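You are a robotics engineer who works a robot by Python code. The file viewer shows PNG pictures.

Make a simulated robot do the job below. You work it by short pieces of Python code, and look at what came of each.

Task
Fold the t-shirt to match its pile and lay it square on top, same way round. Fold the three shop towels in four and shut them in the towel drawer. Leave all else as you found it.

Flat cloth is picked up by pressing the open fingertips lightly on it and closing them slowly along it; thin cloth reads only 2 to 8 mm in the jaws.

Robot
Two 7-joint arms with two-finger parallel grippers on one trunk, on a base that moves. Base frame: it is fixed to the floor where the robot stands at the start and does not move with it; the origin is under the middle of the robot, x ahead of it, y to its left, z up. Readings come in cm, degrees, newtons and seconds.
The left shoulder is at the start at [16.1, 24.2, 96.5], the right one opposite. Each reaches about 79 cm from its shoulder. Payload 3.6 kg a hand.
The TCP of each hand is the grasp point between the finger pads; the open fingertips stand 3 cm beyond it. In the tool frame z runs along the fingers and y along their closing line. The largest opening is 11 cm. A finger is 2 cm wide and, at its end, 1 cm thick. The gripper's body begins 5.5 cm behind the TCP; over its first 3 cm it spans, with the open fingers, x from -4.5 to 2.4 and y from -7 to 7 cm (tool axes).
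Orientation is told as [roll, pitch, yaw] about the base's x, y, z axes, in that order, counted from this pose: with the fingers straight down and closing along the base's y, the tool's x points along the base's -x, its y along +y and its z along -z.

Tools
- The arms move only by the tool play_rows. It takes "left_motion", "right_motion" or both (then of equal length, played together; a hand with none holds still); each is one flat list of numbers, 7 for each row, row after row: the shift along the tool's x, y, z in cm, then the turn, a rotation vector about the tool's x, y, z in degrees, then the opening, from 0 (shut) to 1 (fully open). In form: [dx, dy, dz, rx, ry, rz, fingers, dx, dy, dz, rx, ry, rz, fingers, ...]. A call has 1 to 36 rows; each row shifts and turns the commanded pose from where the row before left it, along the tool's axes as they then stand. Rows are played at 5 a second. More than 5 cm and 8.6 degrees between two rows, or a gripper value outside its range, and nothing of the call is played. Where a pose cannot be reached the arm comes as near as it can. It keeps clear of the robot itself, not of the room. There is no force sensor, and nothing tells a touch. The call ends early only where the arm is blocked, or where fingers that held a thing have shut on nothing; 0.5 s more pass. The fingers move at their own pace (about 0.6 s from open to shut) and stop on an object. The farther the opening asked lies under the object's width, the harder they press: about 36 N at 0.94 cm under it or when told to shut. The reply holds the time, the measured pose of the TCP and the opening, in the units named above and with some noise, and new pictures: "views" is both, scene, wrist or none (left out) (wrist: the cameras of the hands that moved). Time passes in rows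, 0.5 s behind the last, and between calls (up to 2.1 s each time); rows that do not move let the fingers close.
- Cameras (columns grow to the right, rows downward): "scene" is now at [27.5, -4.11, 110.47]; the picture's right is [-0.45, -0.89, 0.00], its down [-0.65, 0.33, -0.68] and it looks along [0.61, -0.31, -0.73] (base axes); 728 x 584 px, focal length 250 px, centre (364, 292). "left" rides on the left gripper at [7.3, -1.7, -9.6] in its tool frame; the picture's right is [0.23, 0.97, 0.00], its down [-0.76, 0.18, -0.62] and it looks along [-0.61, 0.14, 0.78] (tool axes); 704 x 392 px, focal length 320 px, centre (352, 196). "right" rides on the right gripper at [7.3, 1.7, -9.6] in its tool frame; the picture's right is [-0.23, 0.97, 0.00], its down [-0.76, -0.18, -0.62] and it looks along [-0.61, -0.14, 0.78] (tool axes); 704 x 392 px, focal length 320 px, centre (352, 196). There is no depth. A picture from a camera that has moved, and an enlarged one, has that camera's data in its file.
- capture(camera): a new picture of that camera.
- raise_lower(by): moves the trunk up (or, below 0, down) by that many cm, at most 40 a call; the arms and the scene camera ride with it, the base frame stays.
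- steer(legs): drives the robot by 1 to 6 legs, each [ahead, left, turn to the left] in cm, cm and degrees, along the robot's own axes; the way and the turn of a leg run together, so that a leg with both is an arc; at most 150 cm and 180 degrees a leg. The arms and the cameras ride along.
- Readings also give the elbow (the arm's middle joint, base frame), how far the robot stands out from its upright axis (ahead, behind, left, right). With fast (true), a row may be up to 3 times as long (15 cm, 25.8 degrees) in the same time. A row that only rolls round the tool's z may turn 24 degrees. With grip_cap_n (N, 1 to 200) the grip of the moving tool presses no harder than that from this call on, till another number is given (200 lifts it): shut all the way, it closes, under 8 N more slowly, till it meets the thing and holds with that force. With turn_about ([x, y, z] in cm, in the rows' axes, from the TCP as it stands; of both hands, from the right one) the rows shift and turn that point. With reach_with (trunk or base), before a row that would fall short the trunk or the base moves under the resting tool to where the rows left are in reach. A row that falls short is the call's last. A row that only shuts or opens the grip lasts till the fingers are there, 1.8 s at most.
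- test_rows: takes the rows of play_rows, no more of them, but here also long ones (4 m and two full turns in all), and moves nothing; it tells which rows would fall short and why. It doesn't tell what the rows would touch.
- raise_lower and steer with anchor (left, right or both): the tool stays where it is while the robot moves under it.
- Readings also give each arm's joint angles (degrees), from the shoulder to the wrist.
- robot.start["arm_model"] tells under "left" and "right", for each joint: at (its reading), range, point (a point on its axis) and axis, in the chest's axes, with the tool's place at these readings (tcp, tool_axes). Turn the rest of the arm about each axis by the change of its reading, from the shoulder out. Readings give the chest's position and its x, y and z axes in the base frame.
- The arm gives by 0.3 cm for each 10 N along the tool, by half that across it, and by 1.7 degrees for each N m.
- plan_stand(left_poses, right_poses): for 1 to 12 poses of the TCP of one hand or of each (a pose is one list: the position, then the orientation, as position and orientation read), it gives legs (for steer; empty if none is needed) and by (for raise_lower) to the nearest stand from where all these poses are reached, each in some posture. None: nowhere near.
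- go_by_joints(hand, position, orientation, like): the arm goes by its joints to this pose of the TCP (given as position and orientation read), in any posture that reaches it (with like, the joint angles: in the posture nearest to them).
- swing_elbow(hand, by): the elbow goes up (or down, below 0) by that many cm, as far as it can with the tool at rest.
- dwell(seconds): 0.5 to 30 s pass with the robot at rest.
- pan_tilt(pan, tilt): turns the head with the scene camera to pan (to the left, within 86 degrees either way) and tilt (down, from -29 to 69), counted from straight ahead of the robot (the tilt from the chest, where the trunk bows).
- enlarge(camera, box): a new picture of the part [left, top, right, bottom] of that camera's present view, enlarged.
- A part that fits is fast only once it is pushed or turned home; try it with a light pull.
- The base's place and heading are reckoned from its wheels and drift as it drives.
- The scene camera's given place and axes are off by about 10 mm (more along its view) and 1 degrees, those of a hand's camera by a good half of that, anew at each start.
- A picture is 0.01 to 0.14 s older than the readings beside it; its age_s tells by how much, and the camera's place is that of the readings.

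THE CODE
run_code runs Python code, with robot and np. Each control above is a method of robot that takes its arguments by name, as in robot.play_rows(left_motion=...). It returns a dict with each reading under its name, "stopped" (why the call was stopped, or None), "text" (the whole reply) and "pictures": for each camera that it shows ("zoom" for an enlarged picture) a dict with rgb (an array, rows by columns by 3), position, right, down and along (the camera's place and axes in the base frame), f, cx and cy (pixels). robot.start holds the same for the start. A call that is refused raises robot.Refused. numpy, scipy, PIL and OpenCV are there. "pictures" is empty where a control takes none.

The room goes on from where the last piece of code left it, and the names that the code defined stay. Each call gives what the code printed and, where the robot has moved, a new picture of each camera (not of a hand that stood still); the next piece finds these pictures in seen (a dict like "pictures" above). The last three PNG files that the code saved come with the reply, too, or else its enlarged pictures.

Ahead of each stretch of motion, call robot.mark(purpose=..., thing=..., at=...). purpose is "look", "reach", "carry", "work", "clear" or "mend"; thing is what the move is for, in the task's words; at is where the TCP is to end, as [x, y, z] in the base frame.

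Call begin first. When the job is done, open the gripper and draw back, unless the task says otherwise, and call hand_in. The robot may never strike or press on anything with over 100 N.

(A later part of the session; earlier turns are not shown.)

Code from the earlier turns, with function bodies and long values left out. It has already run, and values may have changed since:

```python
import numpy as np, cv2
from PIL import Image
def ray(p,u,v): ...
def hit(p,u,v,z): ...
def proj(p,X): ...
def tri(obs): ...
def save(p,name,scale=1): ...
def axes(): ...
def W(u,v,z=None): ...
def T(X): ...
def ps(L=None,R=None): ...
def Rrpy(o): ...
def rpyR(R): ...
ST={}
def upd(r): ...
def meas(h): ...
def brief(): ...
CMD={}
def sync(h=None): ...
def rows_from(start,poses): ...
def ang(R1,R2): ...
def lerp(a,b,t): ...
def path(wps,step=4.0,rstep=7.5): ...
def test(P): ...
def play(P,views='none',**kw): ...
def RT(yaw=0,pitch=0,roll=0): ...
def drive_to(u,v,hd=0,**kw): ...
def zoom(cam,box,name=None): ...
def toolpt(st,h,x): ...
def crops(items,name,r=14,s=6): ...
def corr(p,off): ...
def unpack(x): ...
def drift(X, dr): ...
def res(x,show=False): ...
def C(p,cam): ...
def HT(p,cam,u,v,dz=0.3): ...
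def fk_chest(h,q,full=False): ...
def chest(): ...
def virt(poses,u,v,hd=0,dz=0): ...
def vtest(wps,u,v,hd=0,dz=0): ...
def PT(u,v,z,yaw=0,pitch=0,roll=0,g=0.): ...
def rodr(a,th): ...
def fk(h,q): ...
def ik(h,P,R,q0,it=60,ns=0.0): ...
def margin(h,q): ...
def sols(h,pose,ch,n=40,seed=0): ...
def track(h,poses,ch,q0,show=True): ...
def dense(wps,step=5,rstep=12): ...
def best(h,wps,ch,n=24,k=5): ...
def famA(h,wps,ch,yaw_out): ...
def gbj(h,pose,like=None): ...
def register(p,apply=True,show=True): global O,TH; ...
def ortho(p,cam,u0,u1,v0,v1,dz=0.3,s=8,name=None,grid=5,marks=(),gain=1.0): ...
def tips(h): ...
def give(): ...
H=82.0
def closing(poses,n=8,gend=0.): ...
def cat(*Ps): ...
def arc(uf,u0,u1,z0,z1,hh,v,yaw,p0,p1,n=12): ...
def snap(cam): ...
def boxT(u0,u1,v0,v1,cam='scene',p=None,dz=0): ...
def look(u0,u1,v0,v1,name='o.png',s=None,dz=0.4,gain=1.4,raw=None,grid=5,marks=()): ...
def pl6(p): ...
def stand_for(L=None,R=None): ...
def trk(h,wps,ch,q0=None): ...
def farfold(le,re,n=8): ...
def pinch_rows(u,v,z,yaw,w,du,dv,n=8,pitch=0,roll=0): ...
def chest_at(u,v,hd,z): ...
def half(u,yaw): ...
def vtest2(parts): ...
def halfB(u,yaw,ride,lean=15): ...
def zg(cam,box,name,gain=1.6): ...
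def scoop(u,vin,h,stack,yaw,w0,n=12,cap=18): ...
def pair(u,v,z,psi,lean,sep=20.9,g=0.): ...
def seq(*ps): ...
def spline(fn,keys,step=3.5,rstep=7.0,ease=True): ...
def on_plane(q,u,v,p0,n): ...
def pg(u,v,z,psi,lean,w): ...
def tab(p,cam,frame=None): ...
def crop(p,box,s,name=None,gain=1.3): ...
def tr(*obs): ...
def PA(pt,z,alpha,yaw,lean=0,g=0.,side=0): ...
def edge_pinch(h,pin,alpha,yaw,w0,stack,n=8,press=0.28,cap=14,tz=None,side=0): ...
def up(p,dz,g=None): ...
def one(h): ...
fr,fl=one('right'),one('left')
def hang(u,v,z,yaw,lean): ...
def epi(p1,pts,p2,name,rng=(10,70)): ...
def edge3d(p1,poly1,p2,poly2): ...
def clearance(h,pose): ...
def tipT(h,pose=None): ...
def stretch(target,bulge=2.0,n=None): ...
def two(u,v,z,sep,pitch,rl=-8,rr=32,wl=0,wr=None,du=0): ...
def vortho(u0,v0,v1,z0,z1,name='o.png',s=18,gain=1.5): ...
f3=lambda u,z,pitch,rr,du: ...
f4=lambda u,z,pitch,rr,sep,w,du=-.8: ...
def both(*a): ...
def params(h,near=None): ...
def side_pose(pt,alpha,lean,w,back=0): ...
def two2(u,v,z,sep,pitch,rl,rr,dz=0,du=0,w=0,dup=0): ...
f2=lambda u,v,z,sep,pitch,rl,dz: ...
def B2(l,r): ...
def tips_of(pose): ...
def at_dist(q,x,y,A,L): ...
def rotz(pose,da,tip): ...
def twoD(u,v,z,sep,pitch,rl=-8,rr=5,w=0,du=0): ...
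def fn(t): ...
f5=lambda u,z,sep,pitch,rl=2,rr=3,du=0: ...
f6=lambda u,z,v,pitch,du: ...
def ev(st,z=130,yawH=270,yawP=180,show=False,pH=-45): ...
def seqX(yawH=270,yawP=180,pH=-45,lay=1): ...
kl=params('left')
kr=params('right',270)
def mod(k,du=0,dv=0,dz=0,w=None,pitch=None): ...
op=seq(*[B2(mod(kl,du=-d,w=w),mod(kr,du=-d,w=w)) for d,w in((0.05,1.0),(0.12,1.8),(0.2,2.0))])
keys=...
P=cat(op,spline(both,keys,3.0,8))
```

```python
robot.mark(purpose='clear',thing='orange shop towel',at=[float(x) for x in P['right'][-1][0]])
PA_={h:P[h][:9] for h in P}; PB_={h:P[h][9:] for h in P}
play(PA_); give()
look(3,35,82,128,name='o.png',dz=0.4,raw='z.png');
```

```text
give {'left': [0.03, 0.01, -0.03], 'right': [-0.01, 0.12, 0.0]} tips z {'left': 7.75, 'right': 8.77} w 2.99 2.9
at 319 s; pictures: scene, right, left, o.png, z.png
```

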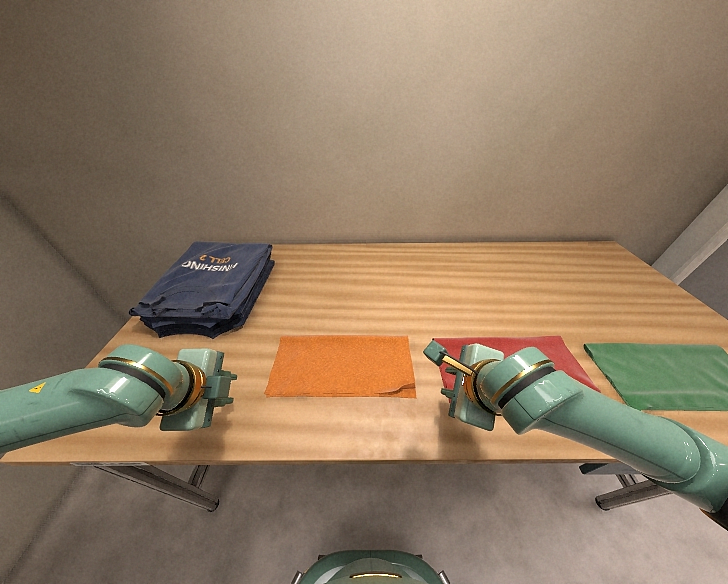

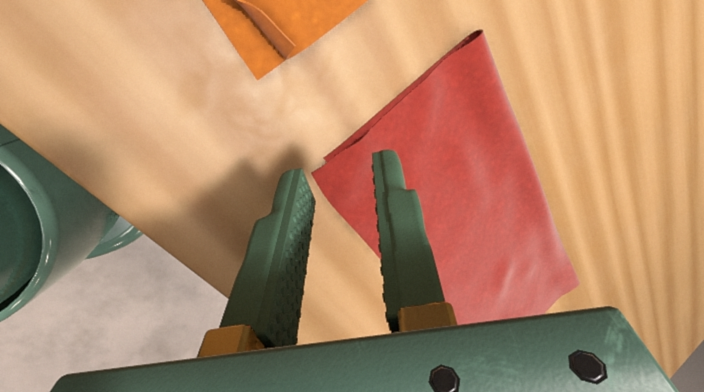

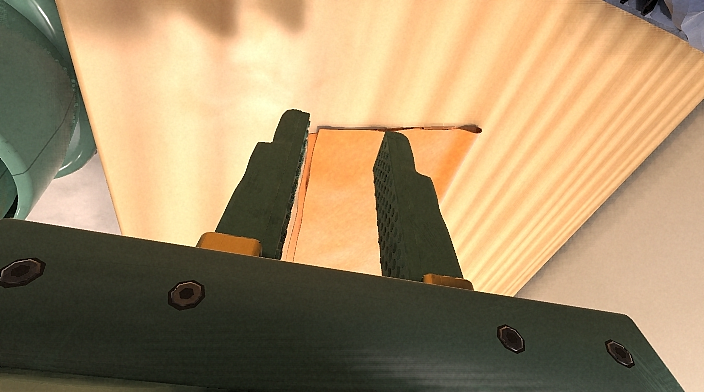

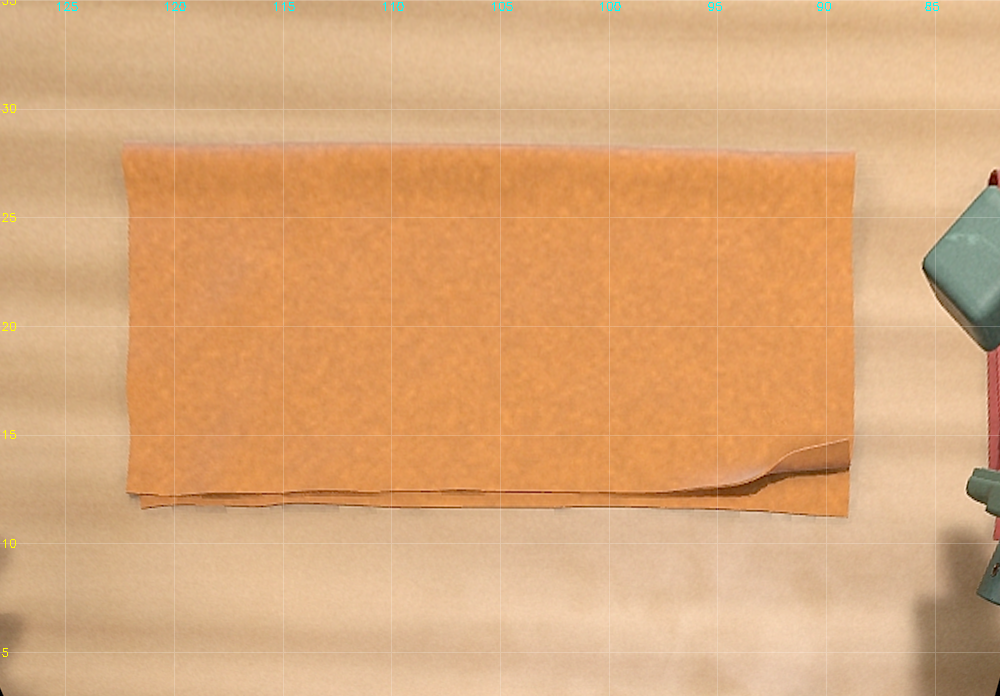

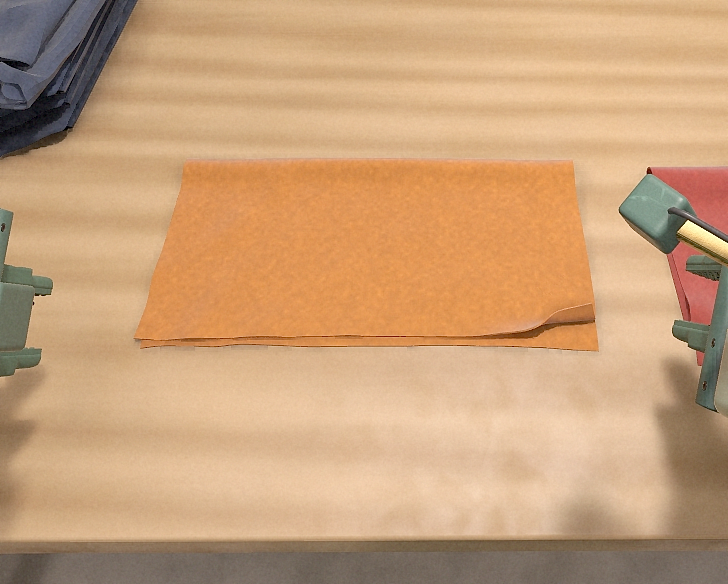

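```python
r=test(PB_)
if 'every row' in r['text']:
    play(PB_)
    robot.mark(purpose='reach',thing='towel drawer',at=[float(x) for x in W(-4,34,H+14)])
    r=drive_to(-25.5,77,-30); print(r['stopped'])
    s=snap('scene'); register(s); brief()
```

```text
TEST n=18: every row is in reach
None
reg [ 0.25 -0.58 -0.07] {'F': (32, -0.01), 'B': (51, 0.02), 'R': (46, -0.01)}
t 325.1 stopped None
left T [27.45 85.41 99.02] o [0.2, 0.1, -141.7] w 3.89 q [73.7, 68.2, -65.4, 117.5, 122.8, -117.9, -3.3] elb [ 17.75 112.7  115.4 ]
right T [-3.81 33.33 96.38] o [-34.7, 4.1, 71.5] w 5.02 q [8.4, 62.8, -8.6, 139.5, 79.0, -86.7, -50.6] elb [-42.1   27.22 105.41]
base [54.38, 34.89, -51.6] [-25.41  77.16] chest [-21.09  74.65 120.25] bow 7.7 travel [-31.6, 44.7] out [48.0, 31.0, 59.0, 60.0]
at 325 s; pictures: scene, right, left
```

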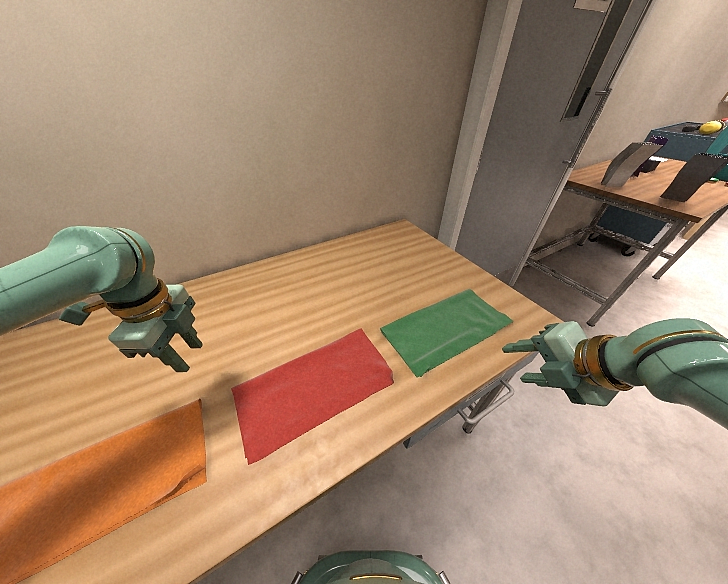

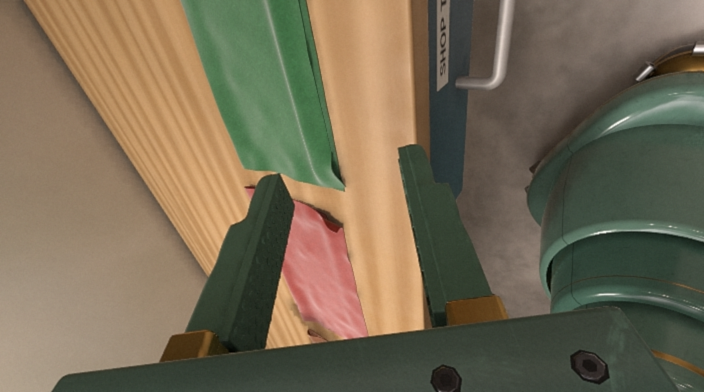

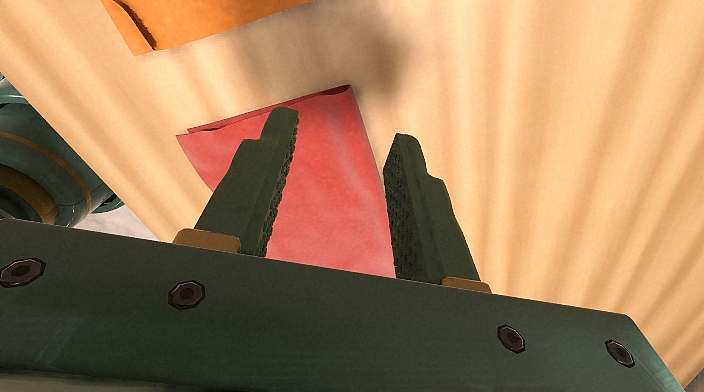

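```python
z1=zg('scene',[430,350,540,440],'z1.png',1.8)
z2=zg('right',[400,0,600,112],'z2.png',1.5)
```

```text
at 325 s; pictures: z1.png, z2.png
```

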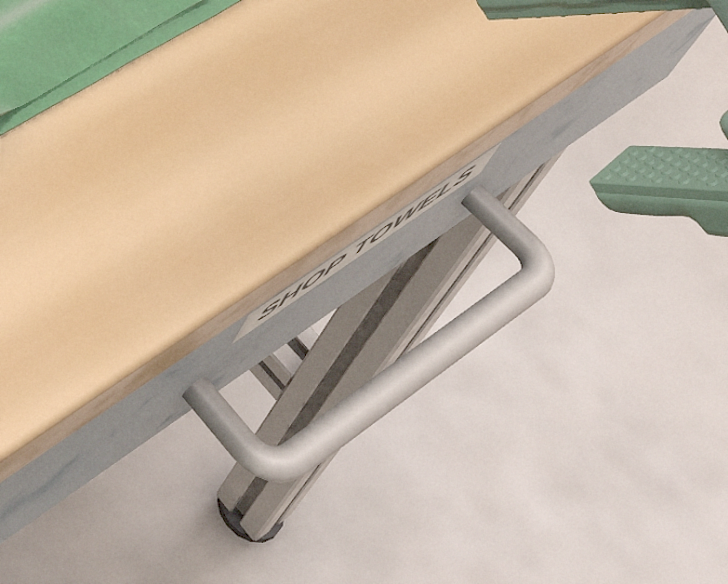

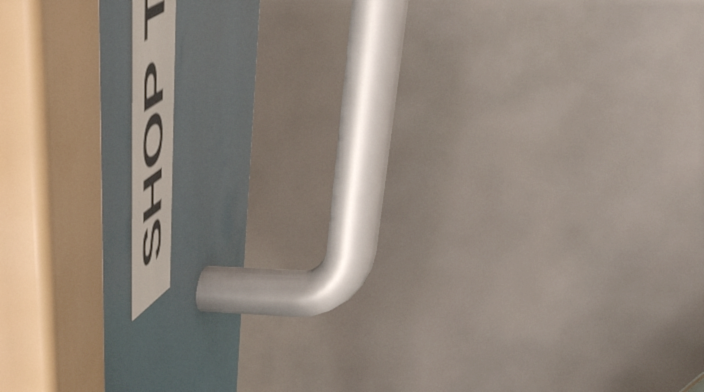

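```python
qs=tab(z1,'scene'); qr=tab(z2,'right')
F=tr((qs,197,393),(qr,203,289))
Bd=tr((qs,272,464),(qr,334,279))
Lb=tr((qs,239,341),(qr,170,288))
def onz(q,x,y,z): d=ray(q,x,y); return q['position']+d*(z-q['position'][2])/d[2]
for z in(F[2],Bd[2]):
    print([onz(qs,x,y,z).round(2) for x,y in((197,393),(473,198),(330,433),(500,307),(540,270))])
    print([onz(qr,x,y,z).round(2) for x,y in((203,289),(353,240),(380,10),(329,240),(377,240))])
```

```text
[  0.62  37.33 -10.16] [11.  13.6]
[ -2.7   36.84 -10.22] [ 9.  11.6]
[ 0.54 36.18 -7.13] [6.8 9.1]
[array([  0.26,  37.45, -10.16]), array([  0.37,  21.7 , -10.16]), array([ -3.27,  34.23, -10.16]), array([ -3.24,  24.67, -10.16]), array([ -3.03,  21.99, -10.16])]
[array([  1.  ,  37.3 , -10.16]), array([ -2.77,  35.8 , -10.16]), array([ -2.72,  30.73, -10.16]), array([ -2.19,  35.82, -10.16]), array([ -3.34,  35.77, -10.16])]
[array([  0.27,  37.41, -10.22]), array([  0.38,  21.65, -10.22]), array([ -3.26,  34.19, -10.22]), array([ -3.23,  24.62, -10.22]), array([ -3.03,  21.94, -10.22])]
[array([  1.03,  37.32, -10.22]), array([ -2.75,  35.82, -10.22]), array([ -2.7 ,  30.75, -10.22]), array([ -2.18,  35.85, -10.22]), array([ -3.32,  35.8 , -10.22])]
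at 325 s; pictures: none, as the robot has not moved
```

```python
k0=params('right'); print(np.round(k0,1))
BAR=np.array([-3.0,29.5,-10.2]); pH=-50
d=np.array([np.sin(np.radians(-pH)),0,-np.cos(np.radians(pH))])
tp=lambda s: tuple(BAR+s*d)
keys=[k0,(-5.5,29.5,4,90,-38,0,4),tp(-6.5)+(90,pH,0,3.6),tp(-2.5)+(90,pH,0,3.4)]
P=spline(fr,keys,3,7); r=test(cat(P,{'right':[PT(*tp(1.6),90,pH,0,g=.3),PT(*(np.array(tp(1.6))-[28,0,0]),90,pH,0,g=.3)]}))
print([tipT('right',p).round(1).tolist() for p in P['right']])
if 'every row' in r['text']:
    robot.mark(purpose='reach',thing='towel drawer',at=[float(x) for x in PT(*tp(1.6),90,pH,0)[0]])
    play(P)
    z1=zg('scene',[420,340,560,450],'z1.png',1.8)
```

```text
[ -2.1  33.3  11.9  95.4 -34.9  -1.2   5. ]
TEST n=12: every row is in reach
[[-2.6, 32.5, 10.9], [-3.6, 31.1, 8.8], [-4.6, 30.0, 6.6], [-5.5, 29.5, 4.1], [-6.3, 29.5, 1.6], [-7.0, 29.5, -0.9], [-7.7, 29.5, -3.4], [-8.0, 29.5, -6.0], [-6.1, 29.5, -7.9], [-4.9, 29.5, -8.6]]
at 328 s; pictures: scene, right, z1.png
```

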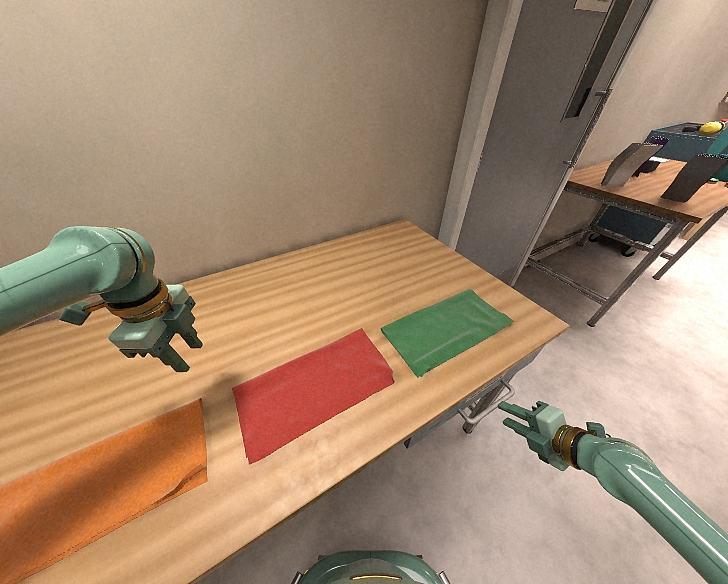

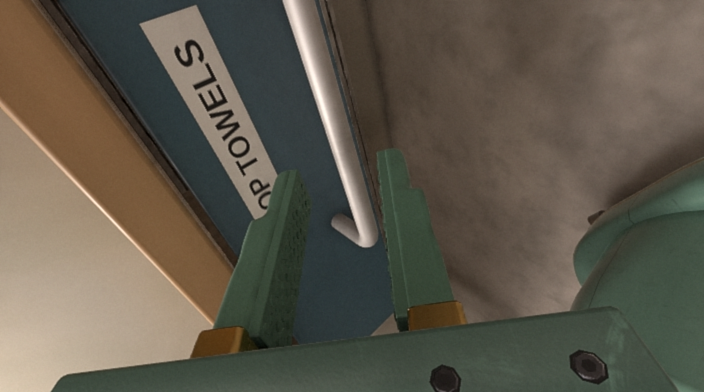

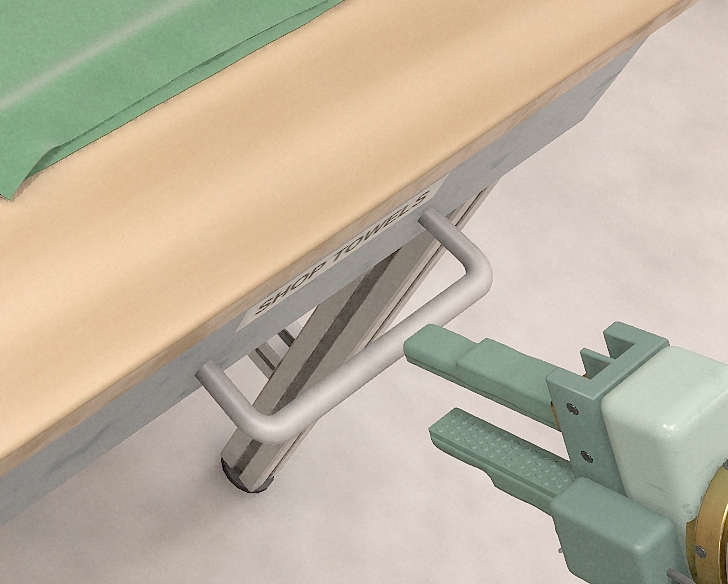

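```python
p=snap('right'); q2=tab(p,'right')
im=p['rgb'].astype(float).mean(2)
pts=[]
for y in(10,60,110,160,200):
    x0=int(293+ (365-293)*y/228); row=im[y,x0-25:x0+25]; bg=np.median(np.r_[row[:6],row[-6:]]); idx=np.where(row>bg+25)[0]; pts.append((x0-25+(idx[0]+idx[-1]+1)/2,y+.5)); 
print(pts)
print(edge3d(q2,pts,qr,[(400,-160),(380,10),(353,240),(347,290)]).round(2))
print(tr((q2,338,220),(qr,203,289)))
print(proj(q2,np.array([BAR+[0,dv,0] for dv in(-4,0,4)])))
```

```text
[(np.float64(301.0), 10.5), (np.float64(316.5), 60.5), (np.float64(331.5), 110.5), (np.float64(345.0), 160.5), (np.float64(357.5), 200.5)]
[[ -2.74  30.29 -10.05]
 [ -2.8   32.98 -10.03]]
[  1.13  37.25 -10.28] [1.7 4.4]
[  1.13  37.25 -10.28]
[[322.51  66.61]
 [346.26 147.28]
 [363.66 206.35]]
at 328 s; pictures: none, as the robot has not moved
```

```python
BAR=np.array([-2.77,29.5,-10.05])
G=PT(*tp(1.9),90,pH,0,g=3.2/11)
P=path({'right':[G]},1.6); P['right']+=[(G[0],G[1],0.)]
robot.mark(purpose='reach',thing='towel drawer',at=[float(x) for x in G[0]])
play(P); give()
```

```text
give {'left': [0.04, 0.16, -0.01], 'right': [-0.04, 0.03, -0.02]} tips z {'left': 14.01, 'right': -11.29} w 3.89 1.16
at 330 s; pictures: scene, right
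```

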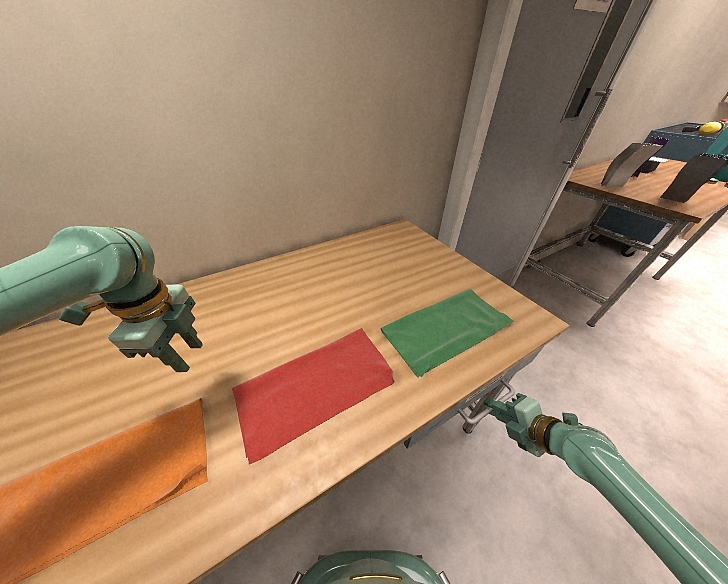

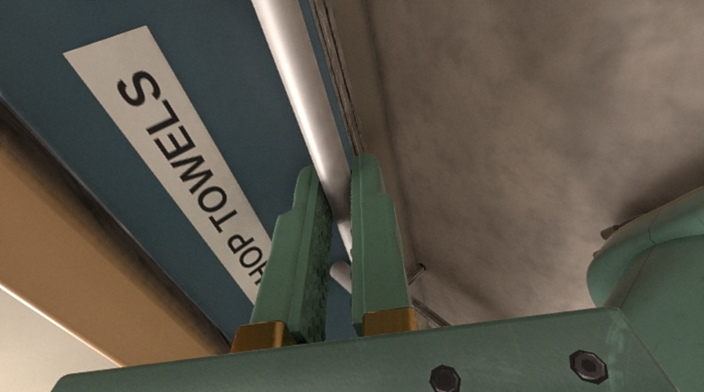

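```python
G=CMD['right']; Ud=W(1,0,0)-W(0,0,0)
pl_=lambda s:(G[0]-s*Ud,G[1],0.)
robot.mark(purpose='work',thing='towel drawer',at=[float(x) for x in pl_(20)[0]])
play({'right':[pl_(.3),pl_(.8)]}); give()
e=np.linalg.norm(meas('right')[0]-CMD['right'][0])
if e<0.4 and ST['right_gripper_width']>0.9:
    P={'right':[pl_(s) for s in(1.8,3.5,5.8,8.4,11,13.6,16,18,19.3,20)]}
    r=test(P)
    if 'every row' in r['text']: play(P); give()
z1=zg('scene',[400,330,680,560],'z1.png',1.6)
```

```text
give {'left': [0.07, 0.14, -0.02], 'right': [0.16, -0.02, -0.01]} tips z {'left': 14.0, 'right': -11.27} w 3.89 1.16
TEST n=10: every row is in reach
give {'left': [0.05, 0.09, -0.01], 'right': [0.04, -0.16, -0.02]} tips z {'left': 14.01, 'right': -11.28} w 3.89 1.16
at 333 s; pictures: scene, right, z1.png
```

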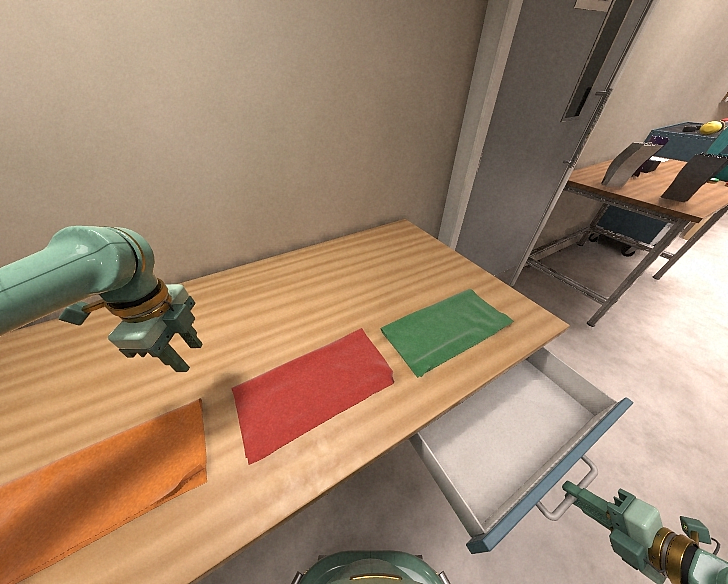

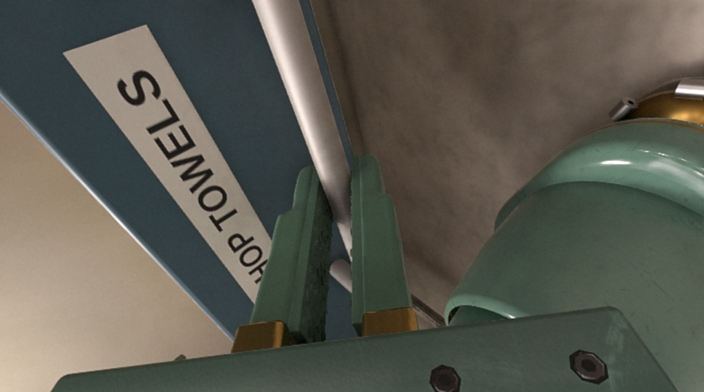

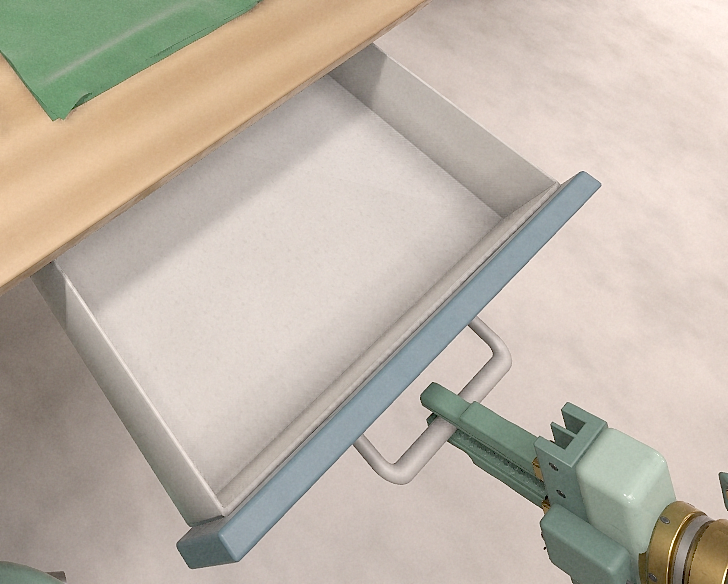

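```python
qs=tab(z1,'scene'); print(qs['position'])
def onu(q,x,y,u): d=ray(q,x,y); return q['position']+d*(u-q['position'][0])/d[0]
def onv(q,x,y,v): d=ray(q,x,y); return q['position']+d*(v-q['position'][1])/d[1]
print('panel outer top corners',onu(qs,237,562,-19.4).round(1),onu(qs,602,184,-19.4).round(1))
for z in(-3.5,-4.5,-5.5):
    print(z,'panel inner',onz(qs,218,533,z).round(1),onz(qs,583,171,z).round(1),'box top corners',onz(qs,224,515,z).round(1),onz(qs,558,183,z).round(1),'side tops',onz(qs,55,262,z).round(1),onz(qs,374,43,z).round(1))
for z in(-12,-13,-14,-15):
    print(z,'floor right edge',onz(qs,330,77,z).round(1),onz(qs,503,218,z).round(1),'floor front-left',onz(qs,215,495,z).round(1))
print('panel bottom-left',onu(qs,195,569,-19.4).round(1), onv(qs,195,569,53.3).round(1))
```

```text
[-11.3   70.15  53.47]
panel outer top corners [-19.4  52.1  -5.5] [-19.4   2.2  -6.7]
-3.5 panel inner [-17.7  52.7  -3.5] [-17.6   5.9  -3.5] box top corners [-17.3  51.7  -3.5] [-17.    9.   -3.5] side tops [-0.  51.7 -3.5] [ 0.1  8.9 -3.5]
-4.5 panel inner [-17.8  52.4  -4.5] [-17.7   4.8  -4.5] box top corners [-17.4  51.4  -4.5] [-17.1   8.   -4.5] side tops [ 0.1 51.4 -4.5] [ 0.3  7.8 -4.5]
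-5.5 panel inner [-17.9  52.1  -5.5] [-17.8   3.6  -5.5] box top corners [-17.5  51.1  -5.5] [-17.2   6.9  -5.5] side tops [ 0.3 51.  -5.5] [ 0.5  6.8 -5.5]
-12 floor right edge [  1.4   8.7 -12. ] [-17.    8.4 -12. ] floor front-left [-17.1  48.7 -12. ]
-13 floor right edge [  1.6   7.7 -13. ] [-17.    7.5 -13. ] floor front-left [-17.2  48.3 -13. ]
-14 floor right edge [  1.8   6.8 -14. ] [-17.1   6.5 -14. ] floor front-left [-17.2  48.  -14. ]
-15 floor right edge [  2.    5.8 -15. ] [-17.2   5.6 -15. ] floor front-left [-17.3  47.7 -15. ]
panel bottom-left [-19.4  52.2 -14.7] [-18.9  53.3 -10.7]
at 333 s; pictures: none, as the robot has not moved
```

```python
P={'right':[pl_(s) for s in(20.5,21.4,22.4,23.4,24.4,25.4,26.4,27.3,28)]}
r=test(P)
if 'every row' in r['text']:
    robot.mark(purpose='work',thing='towel drawer',at=[float(x) for x in pl_(28)[0]])
    play(P,grip_cap_n=15); give()
z1=zg('scene',[400,330,700,584],'z1.png',1.6)
zgn=look(2,32,6,52,name='o.png',dz=0.4)
```

```text
TEST n=9: every row is in reach
give {'left': [0.04, 0.09, -0.01], 'right': [-0.04, -0.22, -0.02]} tips z {'left': 14.01, 'right': -11.28} w 3.89 1.19
at 335 s; pictures: scene, right, z1.png, o.png
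```

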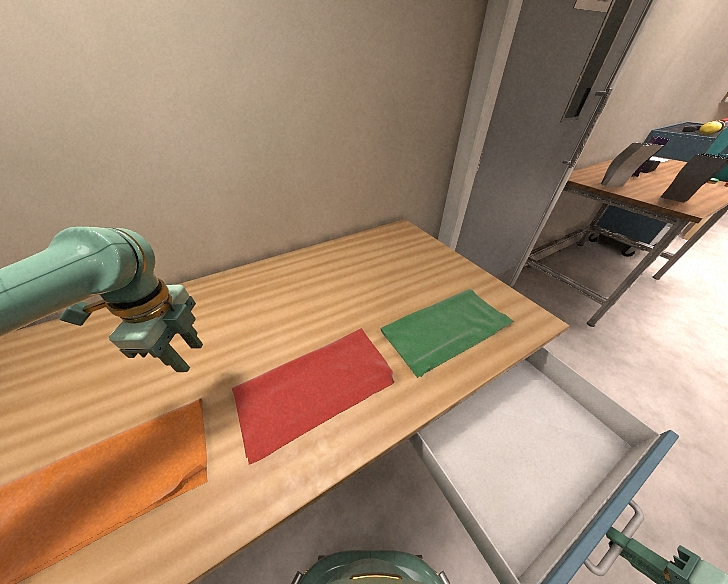

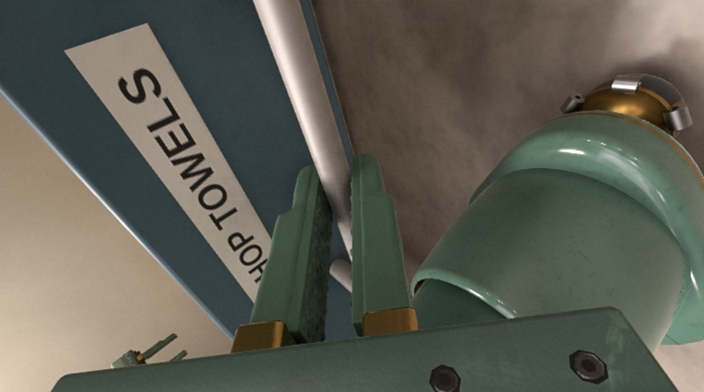

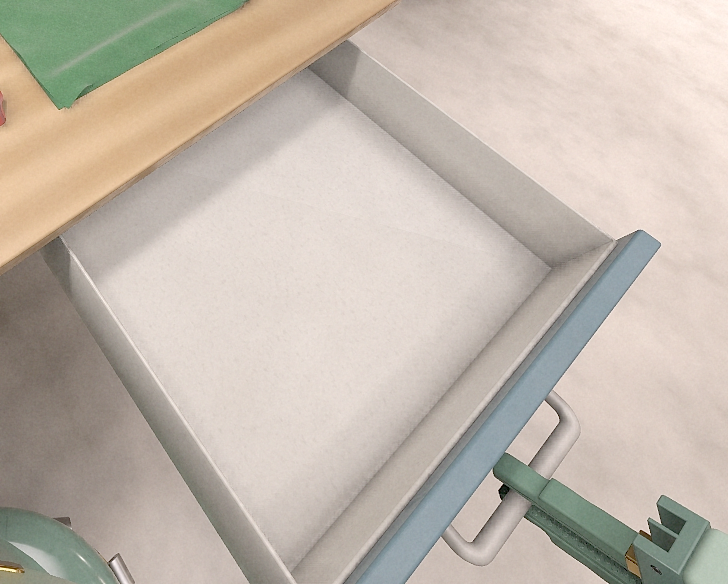

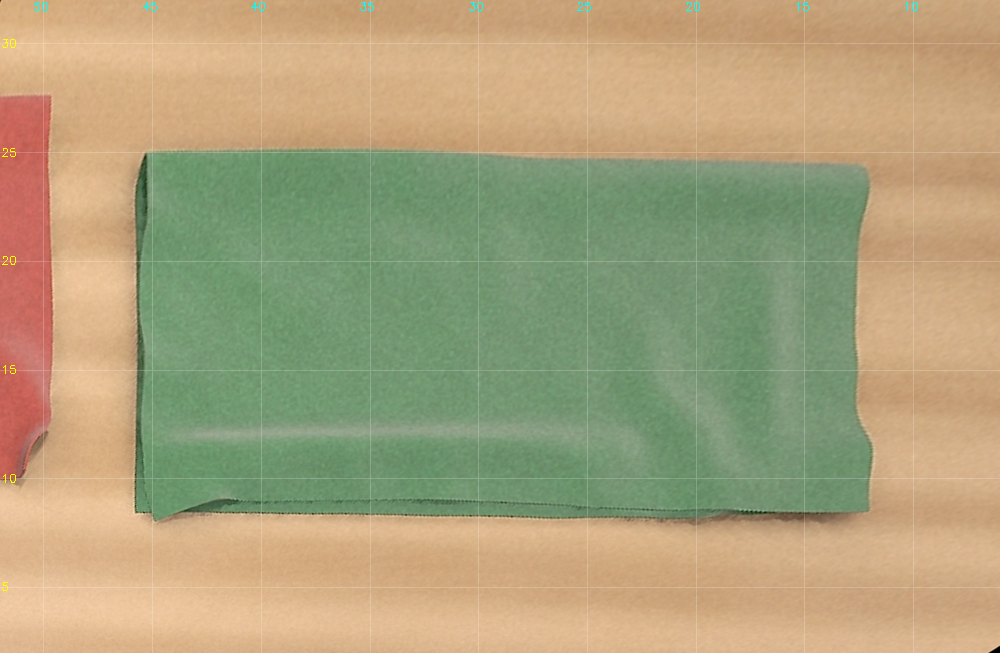

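```python
k0=params('right'); print(np.round(k0,1))
GC=(16.5,29.1)
op={'right':[(CMD['right'][0],CMD['right'][1],3.0/11)]}
k0=k0[:6]+(3.0,); b1=tuple(np.array(k0[:3])-3.5*d)
keys=[k0,b1+(90,pH,0,3.0),(-34,27.5,-3,88,-45,0,3.5),(-28,24,4,70,-35,0,4.5),(-12,22,7,40,-20,0,5),(6,26,7.5,10,-6,0,5),(GC[0],GC[1],3.5,0,0,0,5)]
P=spline(fr,keys,4,8)
r=test(cat(op,P,{'right':[PT(*GC,-.2,0,0,0,g=5/11)]}))
print([tipT('right',p).round(0).tolist() for p in P['right']])
if 'every row' in r['text']:
    robot.mark(purpose='clear',thing='towel drawer',at=[float(x) for x in P['right'][3][0]])
    play(op,grip_cap_n=200)
    robot.mark(purpose='reach',thing='green shop towel',at=[float(x) for x in PT(*GC,0)[0]])
    play(P); brief()
    p=snap('right'); ortho(p,'right',2,32,6,52,dz=0.4,s=20,name='o.png',marks=[t[:2] for t in tips_of(CMD['right'])])
```

```text
[-29.3  29.5 -11.3  90.  -50.    0.    0. ]
TEST n=21: every row is in reach
[[-31.0, 30.0, -10.0], [-33.0, 29.0, -7.0], [-34.0, 28.0, -4.0], [-33.0, 26.0, -0.0], [-31.0, 25.0, 2.0], [-28.0, 24.0, 4.0], [-25.0, 23.0, 5.0], [-21.0, 23.0, 6.0], [-18.0, 22.0, 6.0], [-14.0, 22.0, 7.0], [-10.0, 22.0, 7.0], [-6.0, 23.0, 7.0], [-3.0, 23.0, 7.0], [1.0, 25.0, 7.0], [4.0, 26.0, 7.0], [8.0, 27.0, 7.0], [12.0, 28.0, 6.0], [15.0, 29.0, 4.0], [16.0, 29.0, 4.0]]
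t 340.6 stopped None
left T [27.47 85.55 98.99] o [0.2, 0.0, -141.7] w 3.89 q [73.7, 68.2, -65.3, 117.5, 122.9, -118.0, -3.3] elb [ 17.73 112.78 115.39]
right T [16.56 29.24 88.59] o [-0.1, 0.0, -22.3] w 5.1 q [65.0, 19.0, -46.8, 61.2, 89.8, -122.0, 39.5] elb [-12.13  32.69 105.39]
base [54.4, 34.93, -51.5] [-25.4   77.21] chest [-21.07  74.79 120.23] bow 7.7 travel [-31.6, 44.7] out [66.0, 31.0, 59.0, 40.0]
at 341 s; pictures: scene, right, o.png
```

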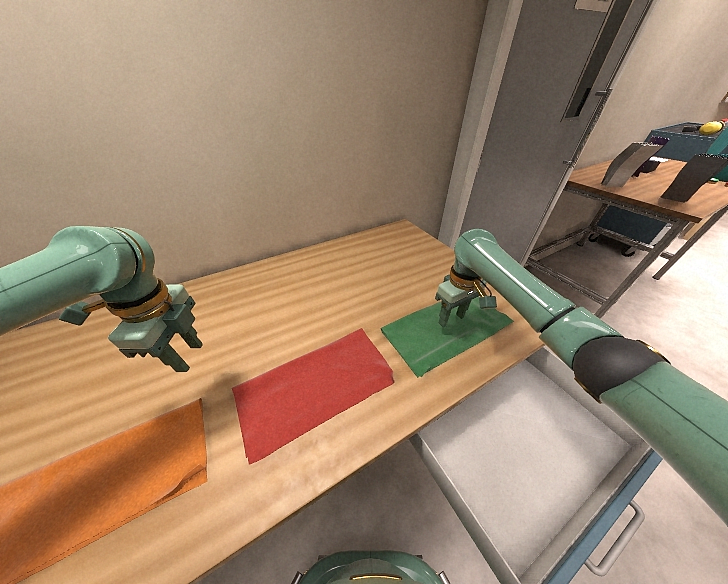

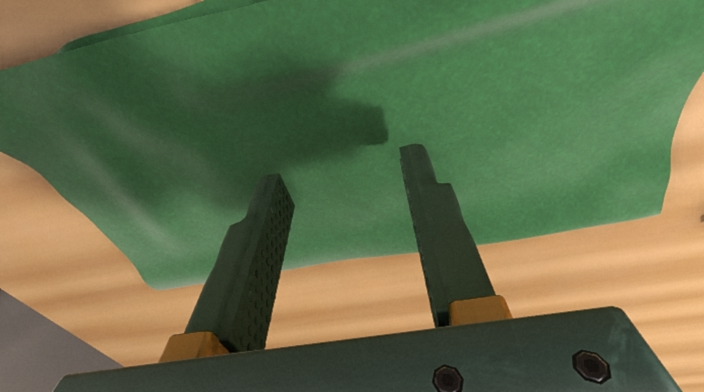

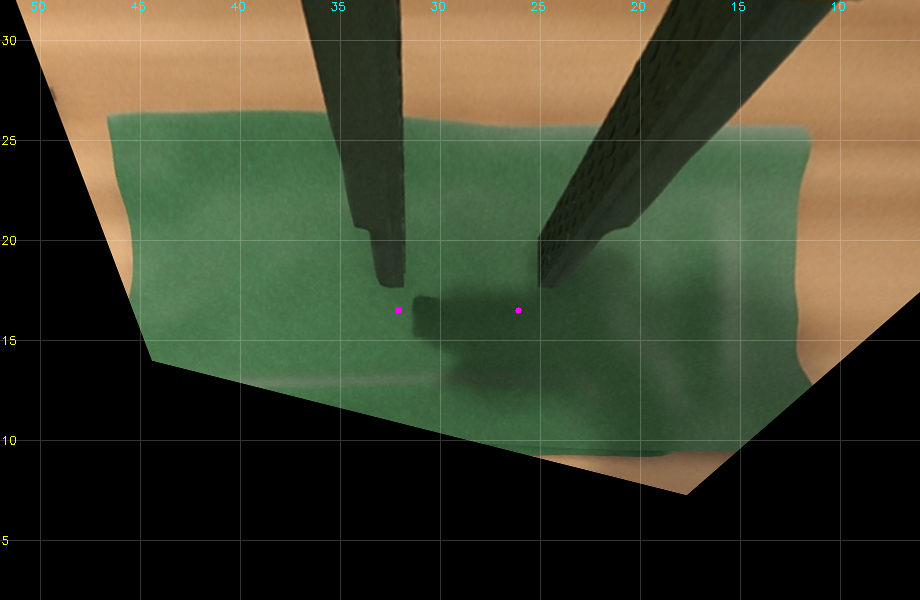

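```python
GC=(17.1,28.9); zp=0.08
p0=PT(*GC,zp,0,0,0,g=5/11)
robot.mark(purpose='reach',thing='green shop towel',at=[float(x) for x in p0[0]])
play(path({'right':[up(p0,0.9),p0]},[2,.9])); give()
g=(meas('right')[0]-CMD['right'][0])[2]
if 0.15<g<0.5:
    robot.mark(purpose='work',thing='green shop towel',at=[float(x) for x in p0[0]])
    rows=[PT(GC[0]+0.02*(i+1),GC[1],zp,0,0,0,g=w/11) for i,w in enumerate((4.5,4.0,3.5,3.0,2.5,2.0,1.5,1.0,0.0,0.0))]
    play({'right':rows}); give()
    p=snap('right'); Image.fromarray(p['rgb']).save('r.png')
    look(2,32,6,52,name='o.png',dz=0.4,raw='z.png')
```

```text
give {'left': [0.06, 0.17, -0.03], 'right': [0.12, 0.07, 0.21]} tips z {'left': 13.99, 'right': 0.29} w 3.89 4.99
give {'left': [0.06, 0.17, -0.02], 'right': [0.04, 0.03, 0.24]} tips z {'left': 14.0, 'right': 0.32} w 3.89 0.43
at 359 s; pictures: scene, right, r.png, o.png, z.png
```

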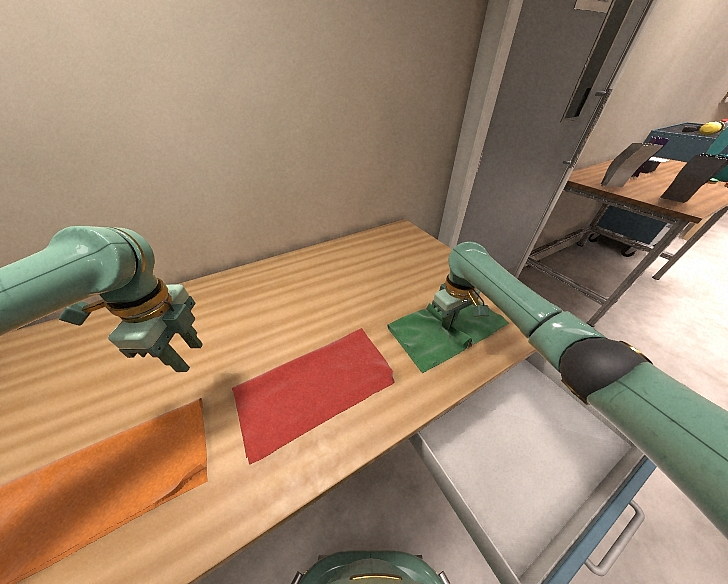

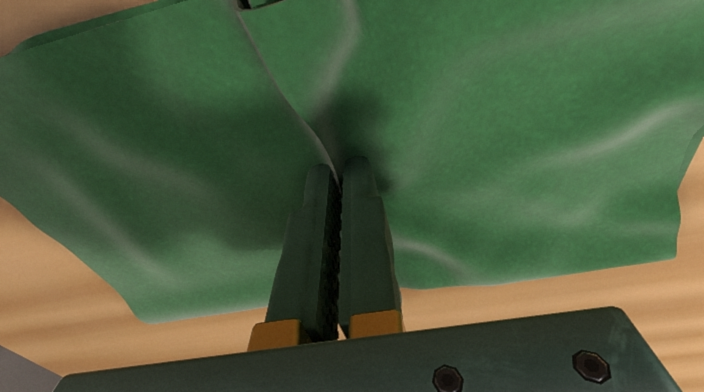

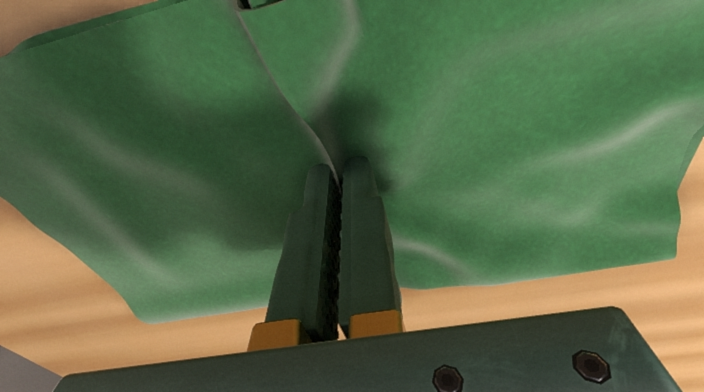

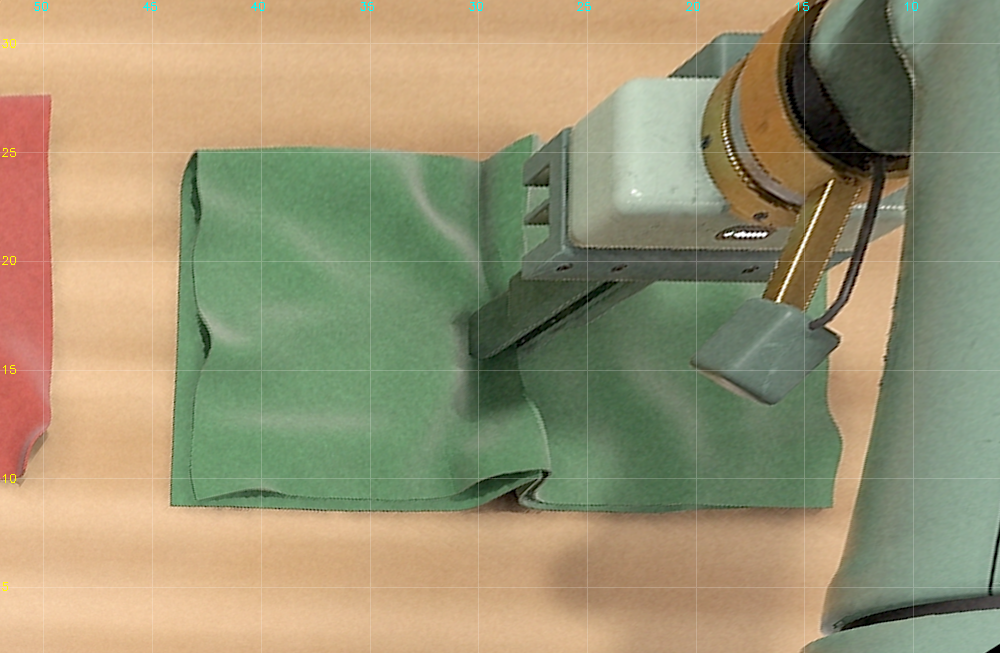

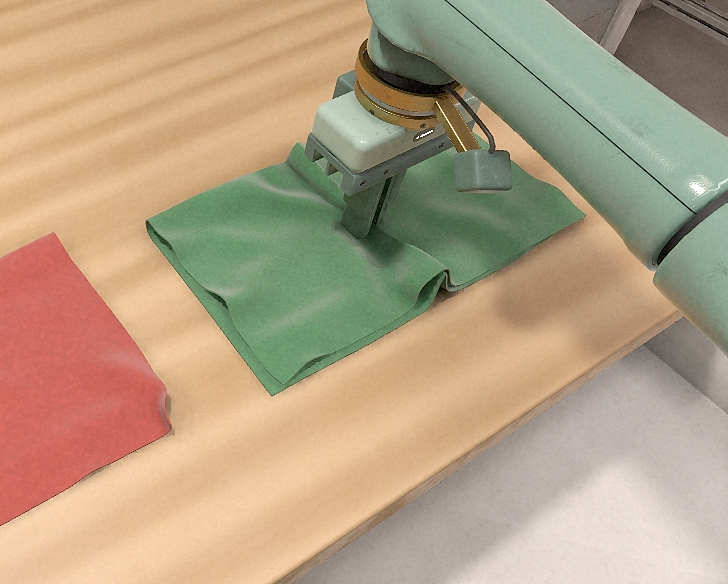

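```python
c=CMD['right']
robot.mark(purpose='work',thing='green shop towel',at=[float(x) for x in up(c,7)[0]])
play({'right':[up(c,z) for z in(0.5,1.6,3.2,5,6.3,7)]}); give()
z1=zg('scene',[370,260,540,400],'z1.png',1.5)
```

```text
give {'left': [0.08, 0.14, -0.03], 'right': [0.03, 0.06, 0.07]} tips z {'left': 13.99, 'right': 7.15} w 3.89 0.41
at 361 s; pictures: scene, right, z1.png
```

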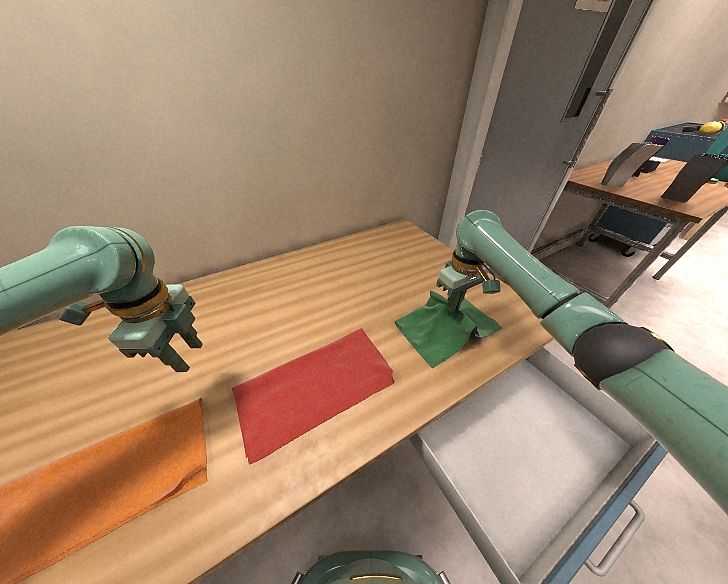

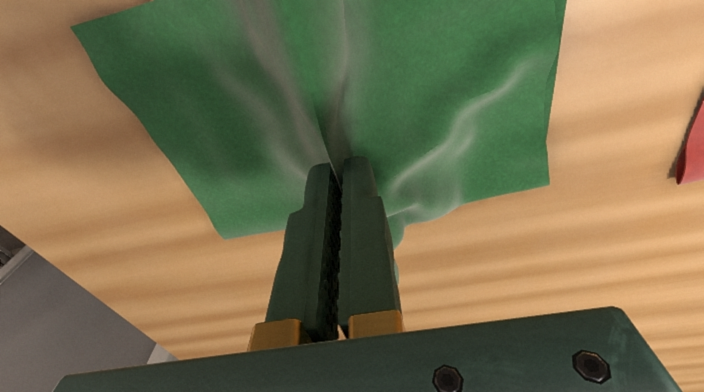

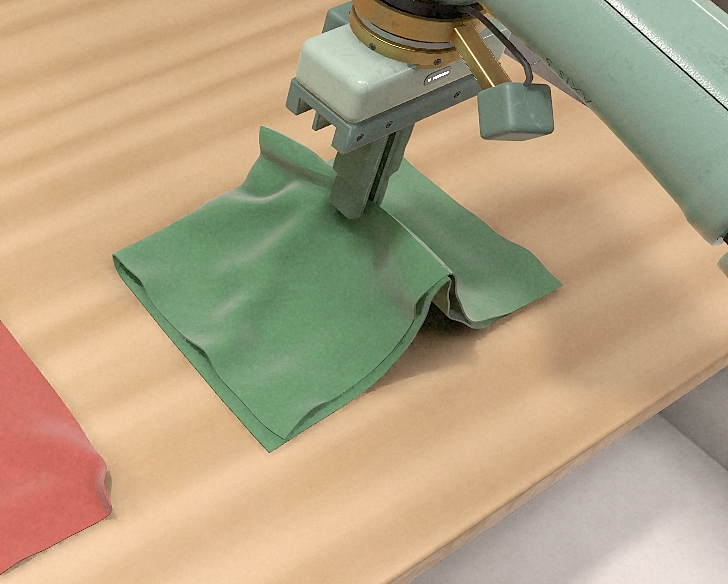

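```python
k0=params('right',0); print(np.round(k0,1))
keys=[k0,(17,28.9,15,0,0,0,0),(12,29.5,19,0,0,0,0),(0,31.5,18.5,0,0,4,0),(-11,34,14,0,0,10,0),(-12,35,9,0,0,12,0)]
P=spline(fr,keys,3.2,7)
r=test(cat(P,seq(fr(-12,38,2,0,0,15),fr(-12,30,-6,0,0,25),fr(-12,25,-11,0,0,35))))
if 'every row' in r['text']:
    robot.mark(purpose='carry',thing='green shop towel',at=[float(x) for x in P['right'][-1][0]])
    play(P); brief()
    z1=zg('scene',[440,330,660,520],'z1.png',1.5)
```

```text
[17.3 28.9  7.1  0.   0.   0.   0. ]
TEST n=18: every row is in reach
t 364.4 stopped None
left T [27.46 85.57 99.02] o [0.2, 0.0, -141.7] w 3.89 q [73.8, 68.3, -65.3, 117.5, 123.0, -118.0, -3.3] elb [ 17.83 112.83 115.39]
right T [-12.04  34.44  93.97] o [11.9, 0.0, -22.5] w 0.41 q [42.8, 77.5, -46.3, 131.1, 118.4, -102.2, 51.5] elb [-40.04  23.3  113.9 ]
base [54.4, 34.93, -51.5] [-25.4   77.21] chest [-21.08  74.8  120.2 ] bow 7.7 travel [-31.6, 44.7] out [48.0, 31.0, 59.0, 61.0]
at 365 s; pictures: scene, right, z1.png
```

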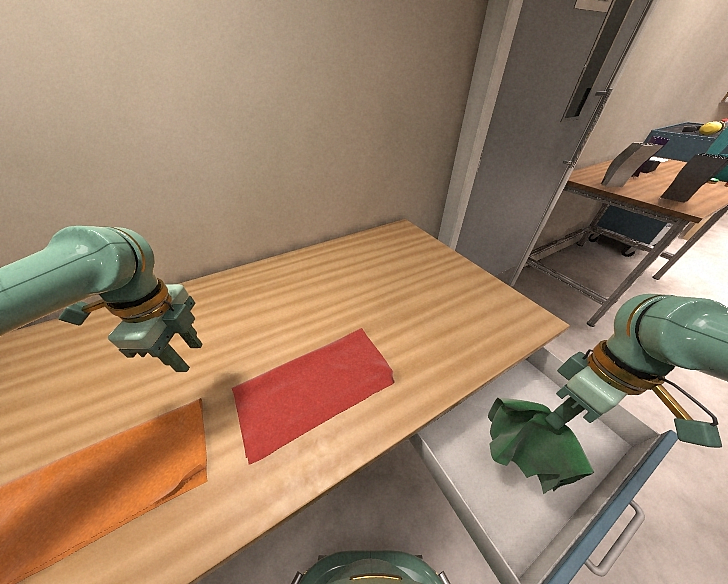

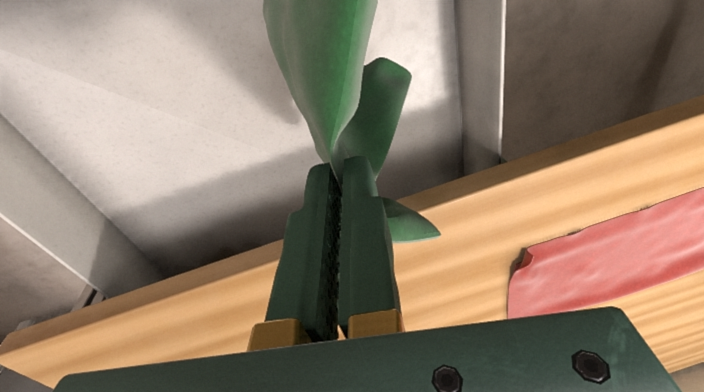

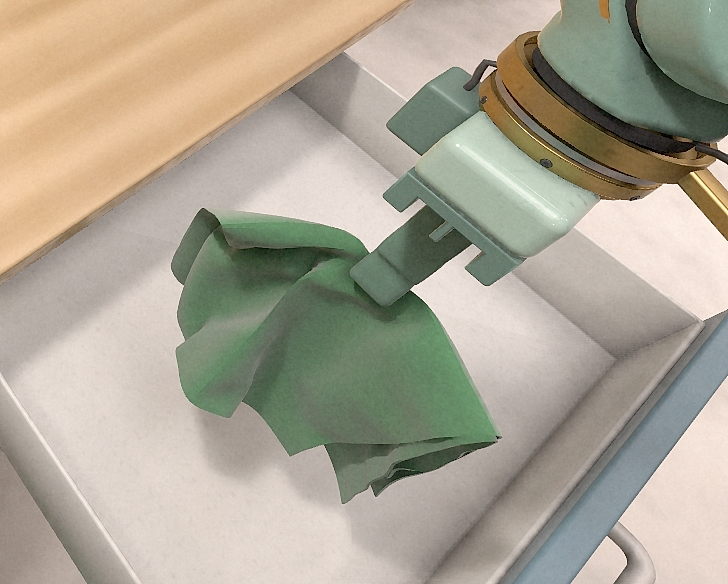

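```python
k0=params('right',0)
keys=[k0,(-12,39,4.5,0,0,18,0),(-12,38.5,1,0,0,20,0),(-12,35,-2.5,0,0,24,0),(-12,30,-6.5,0,0,30,0)]
P=spline(fr,keys,2.4,6)
r=test(cat(P,seq(fr(-12,25,-11,0,0,35))))
if 'every row' in r['text']:
    robot.mark(purpose='carry',thing='green shop towel',at=[float(x) for x in PT(-12,25,-11,0,0,35)[0]])
    play(P); give()
    z1=zg('scene',[430,350,650,540],'z1.png',1.5)
```

```text
TEST n=12: every row is in reach
give {'left': [0.06, 0.15, -0.02], 'right': [-0.0, 0.04, 0.06]} tips z {'left': 14.0, 'right': -6.43} w 3.89 0.41
at 369 s; pictures: scene, right, z1.png
```

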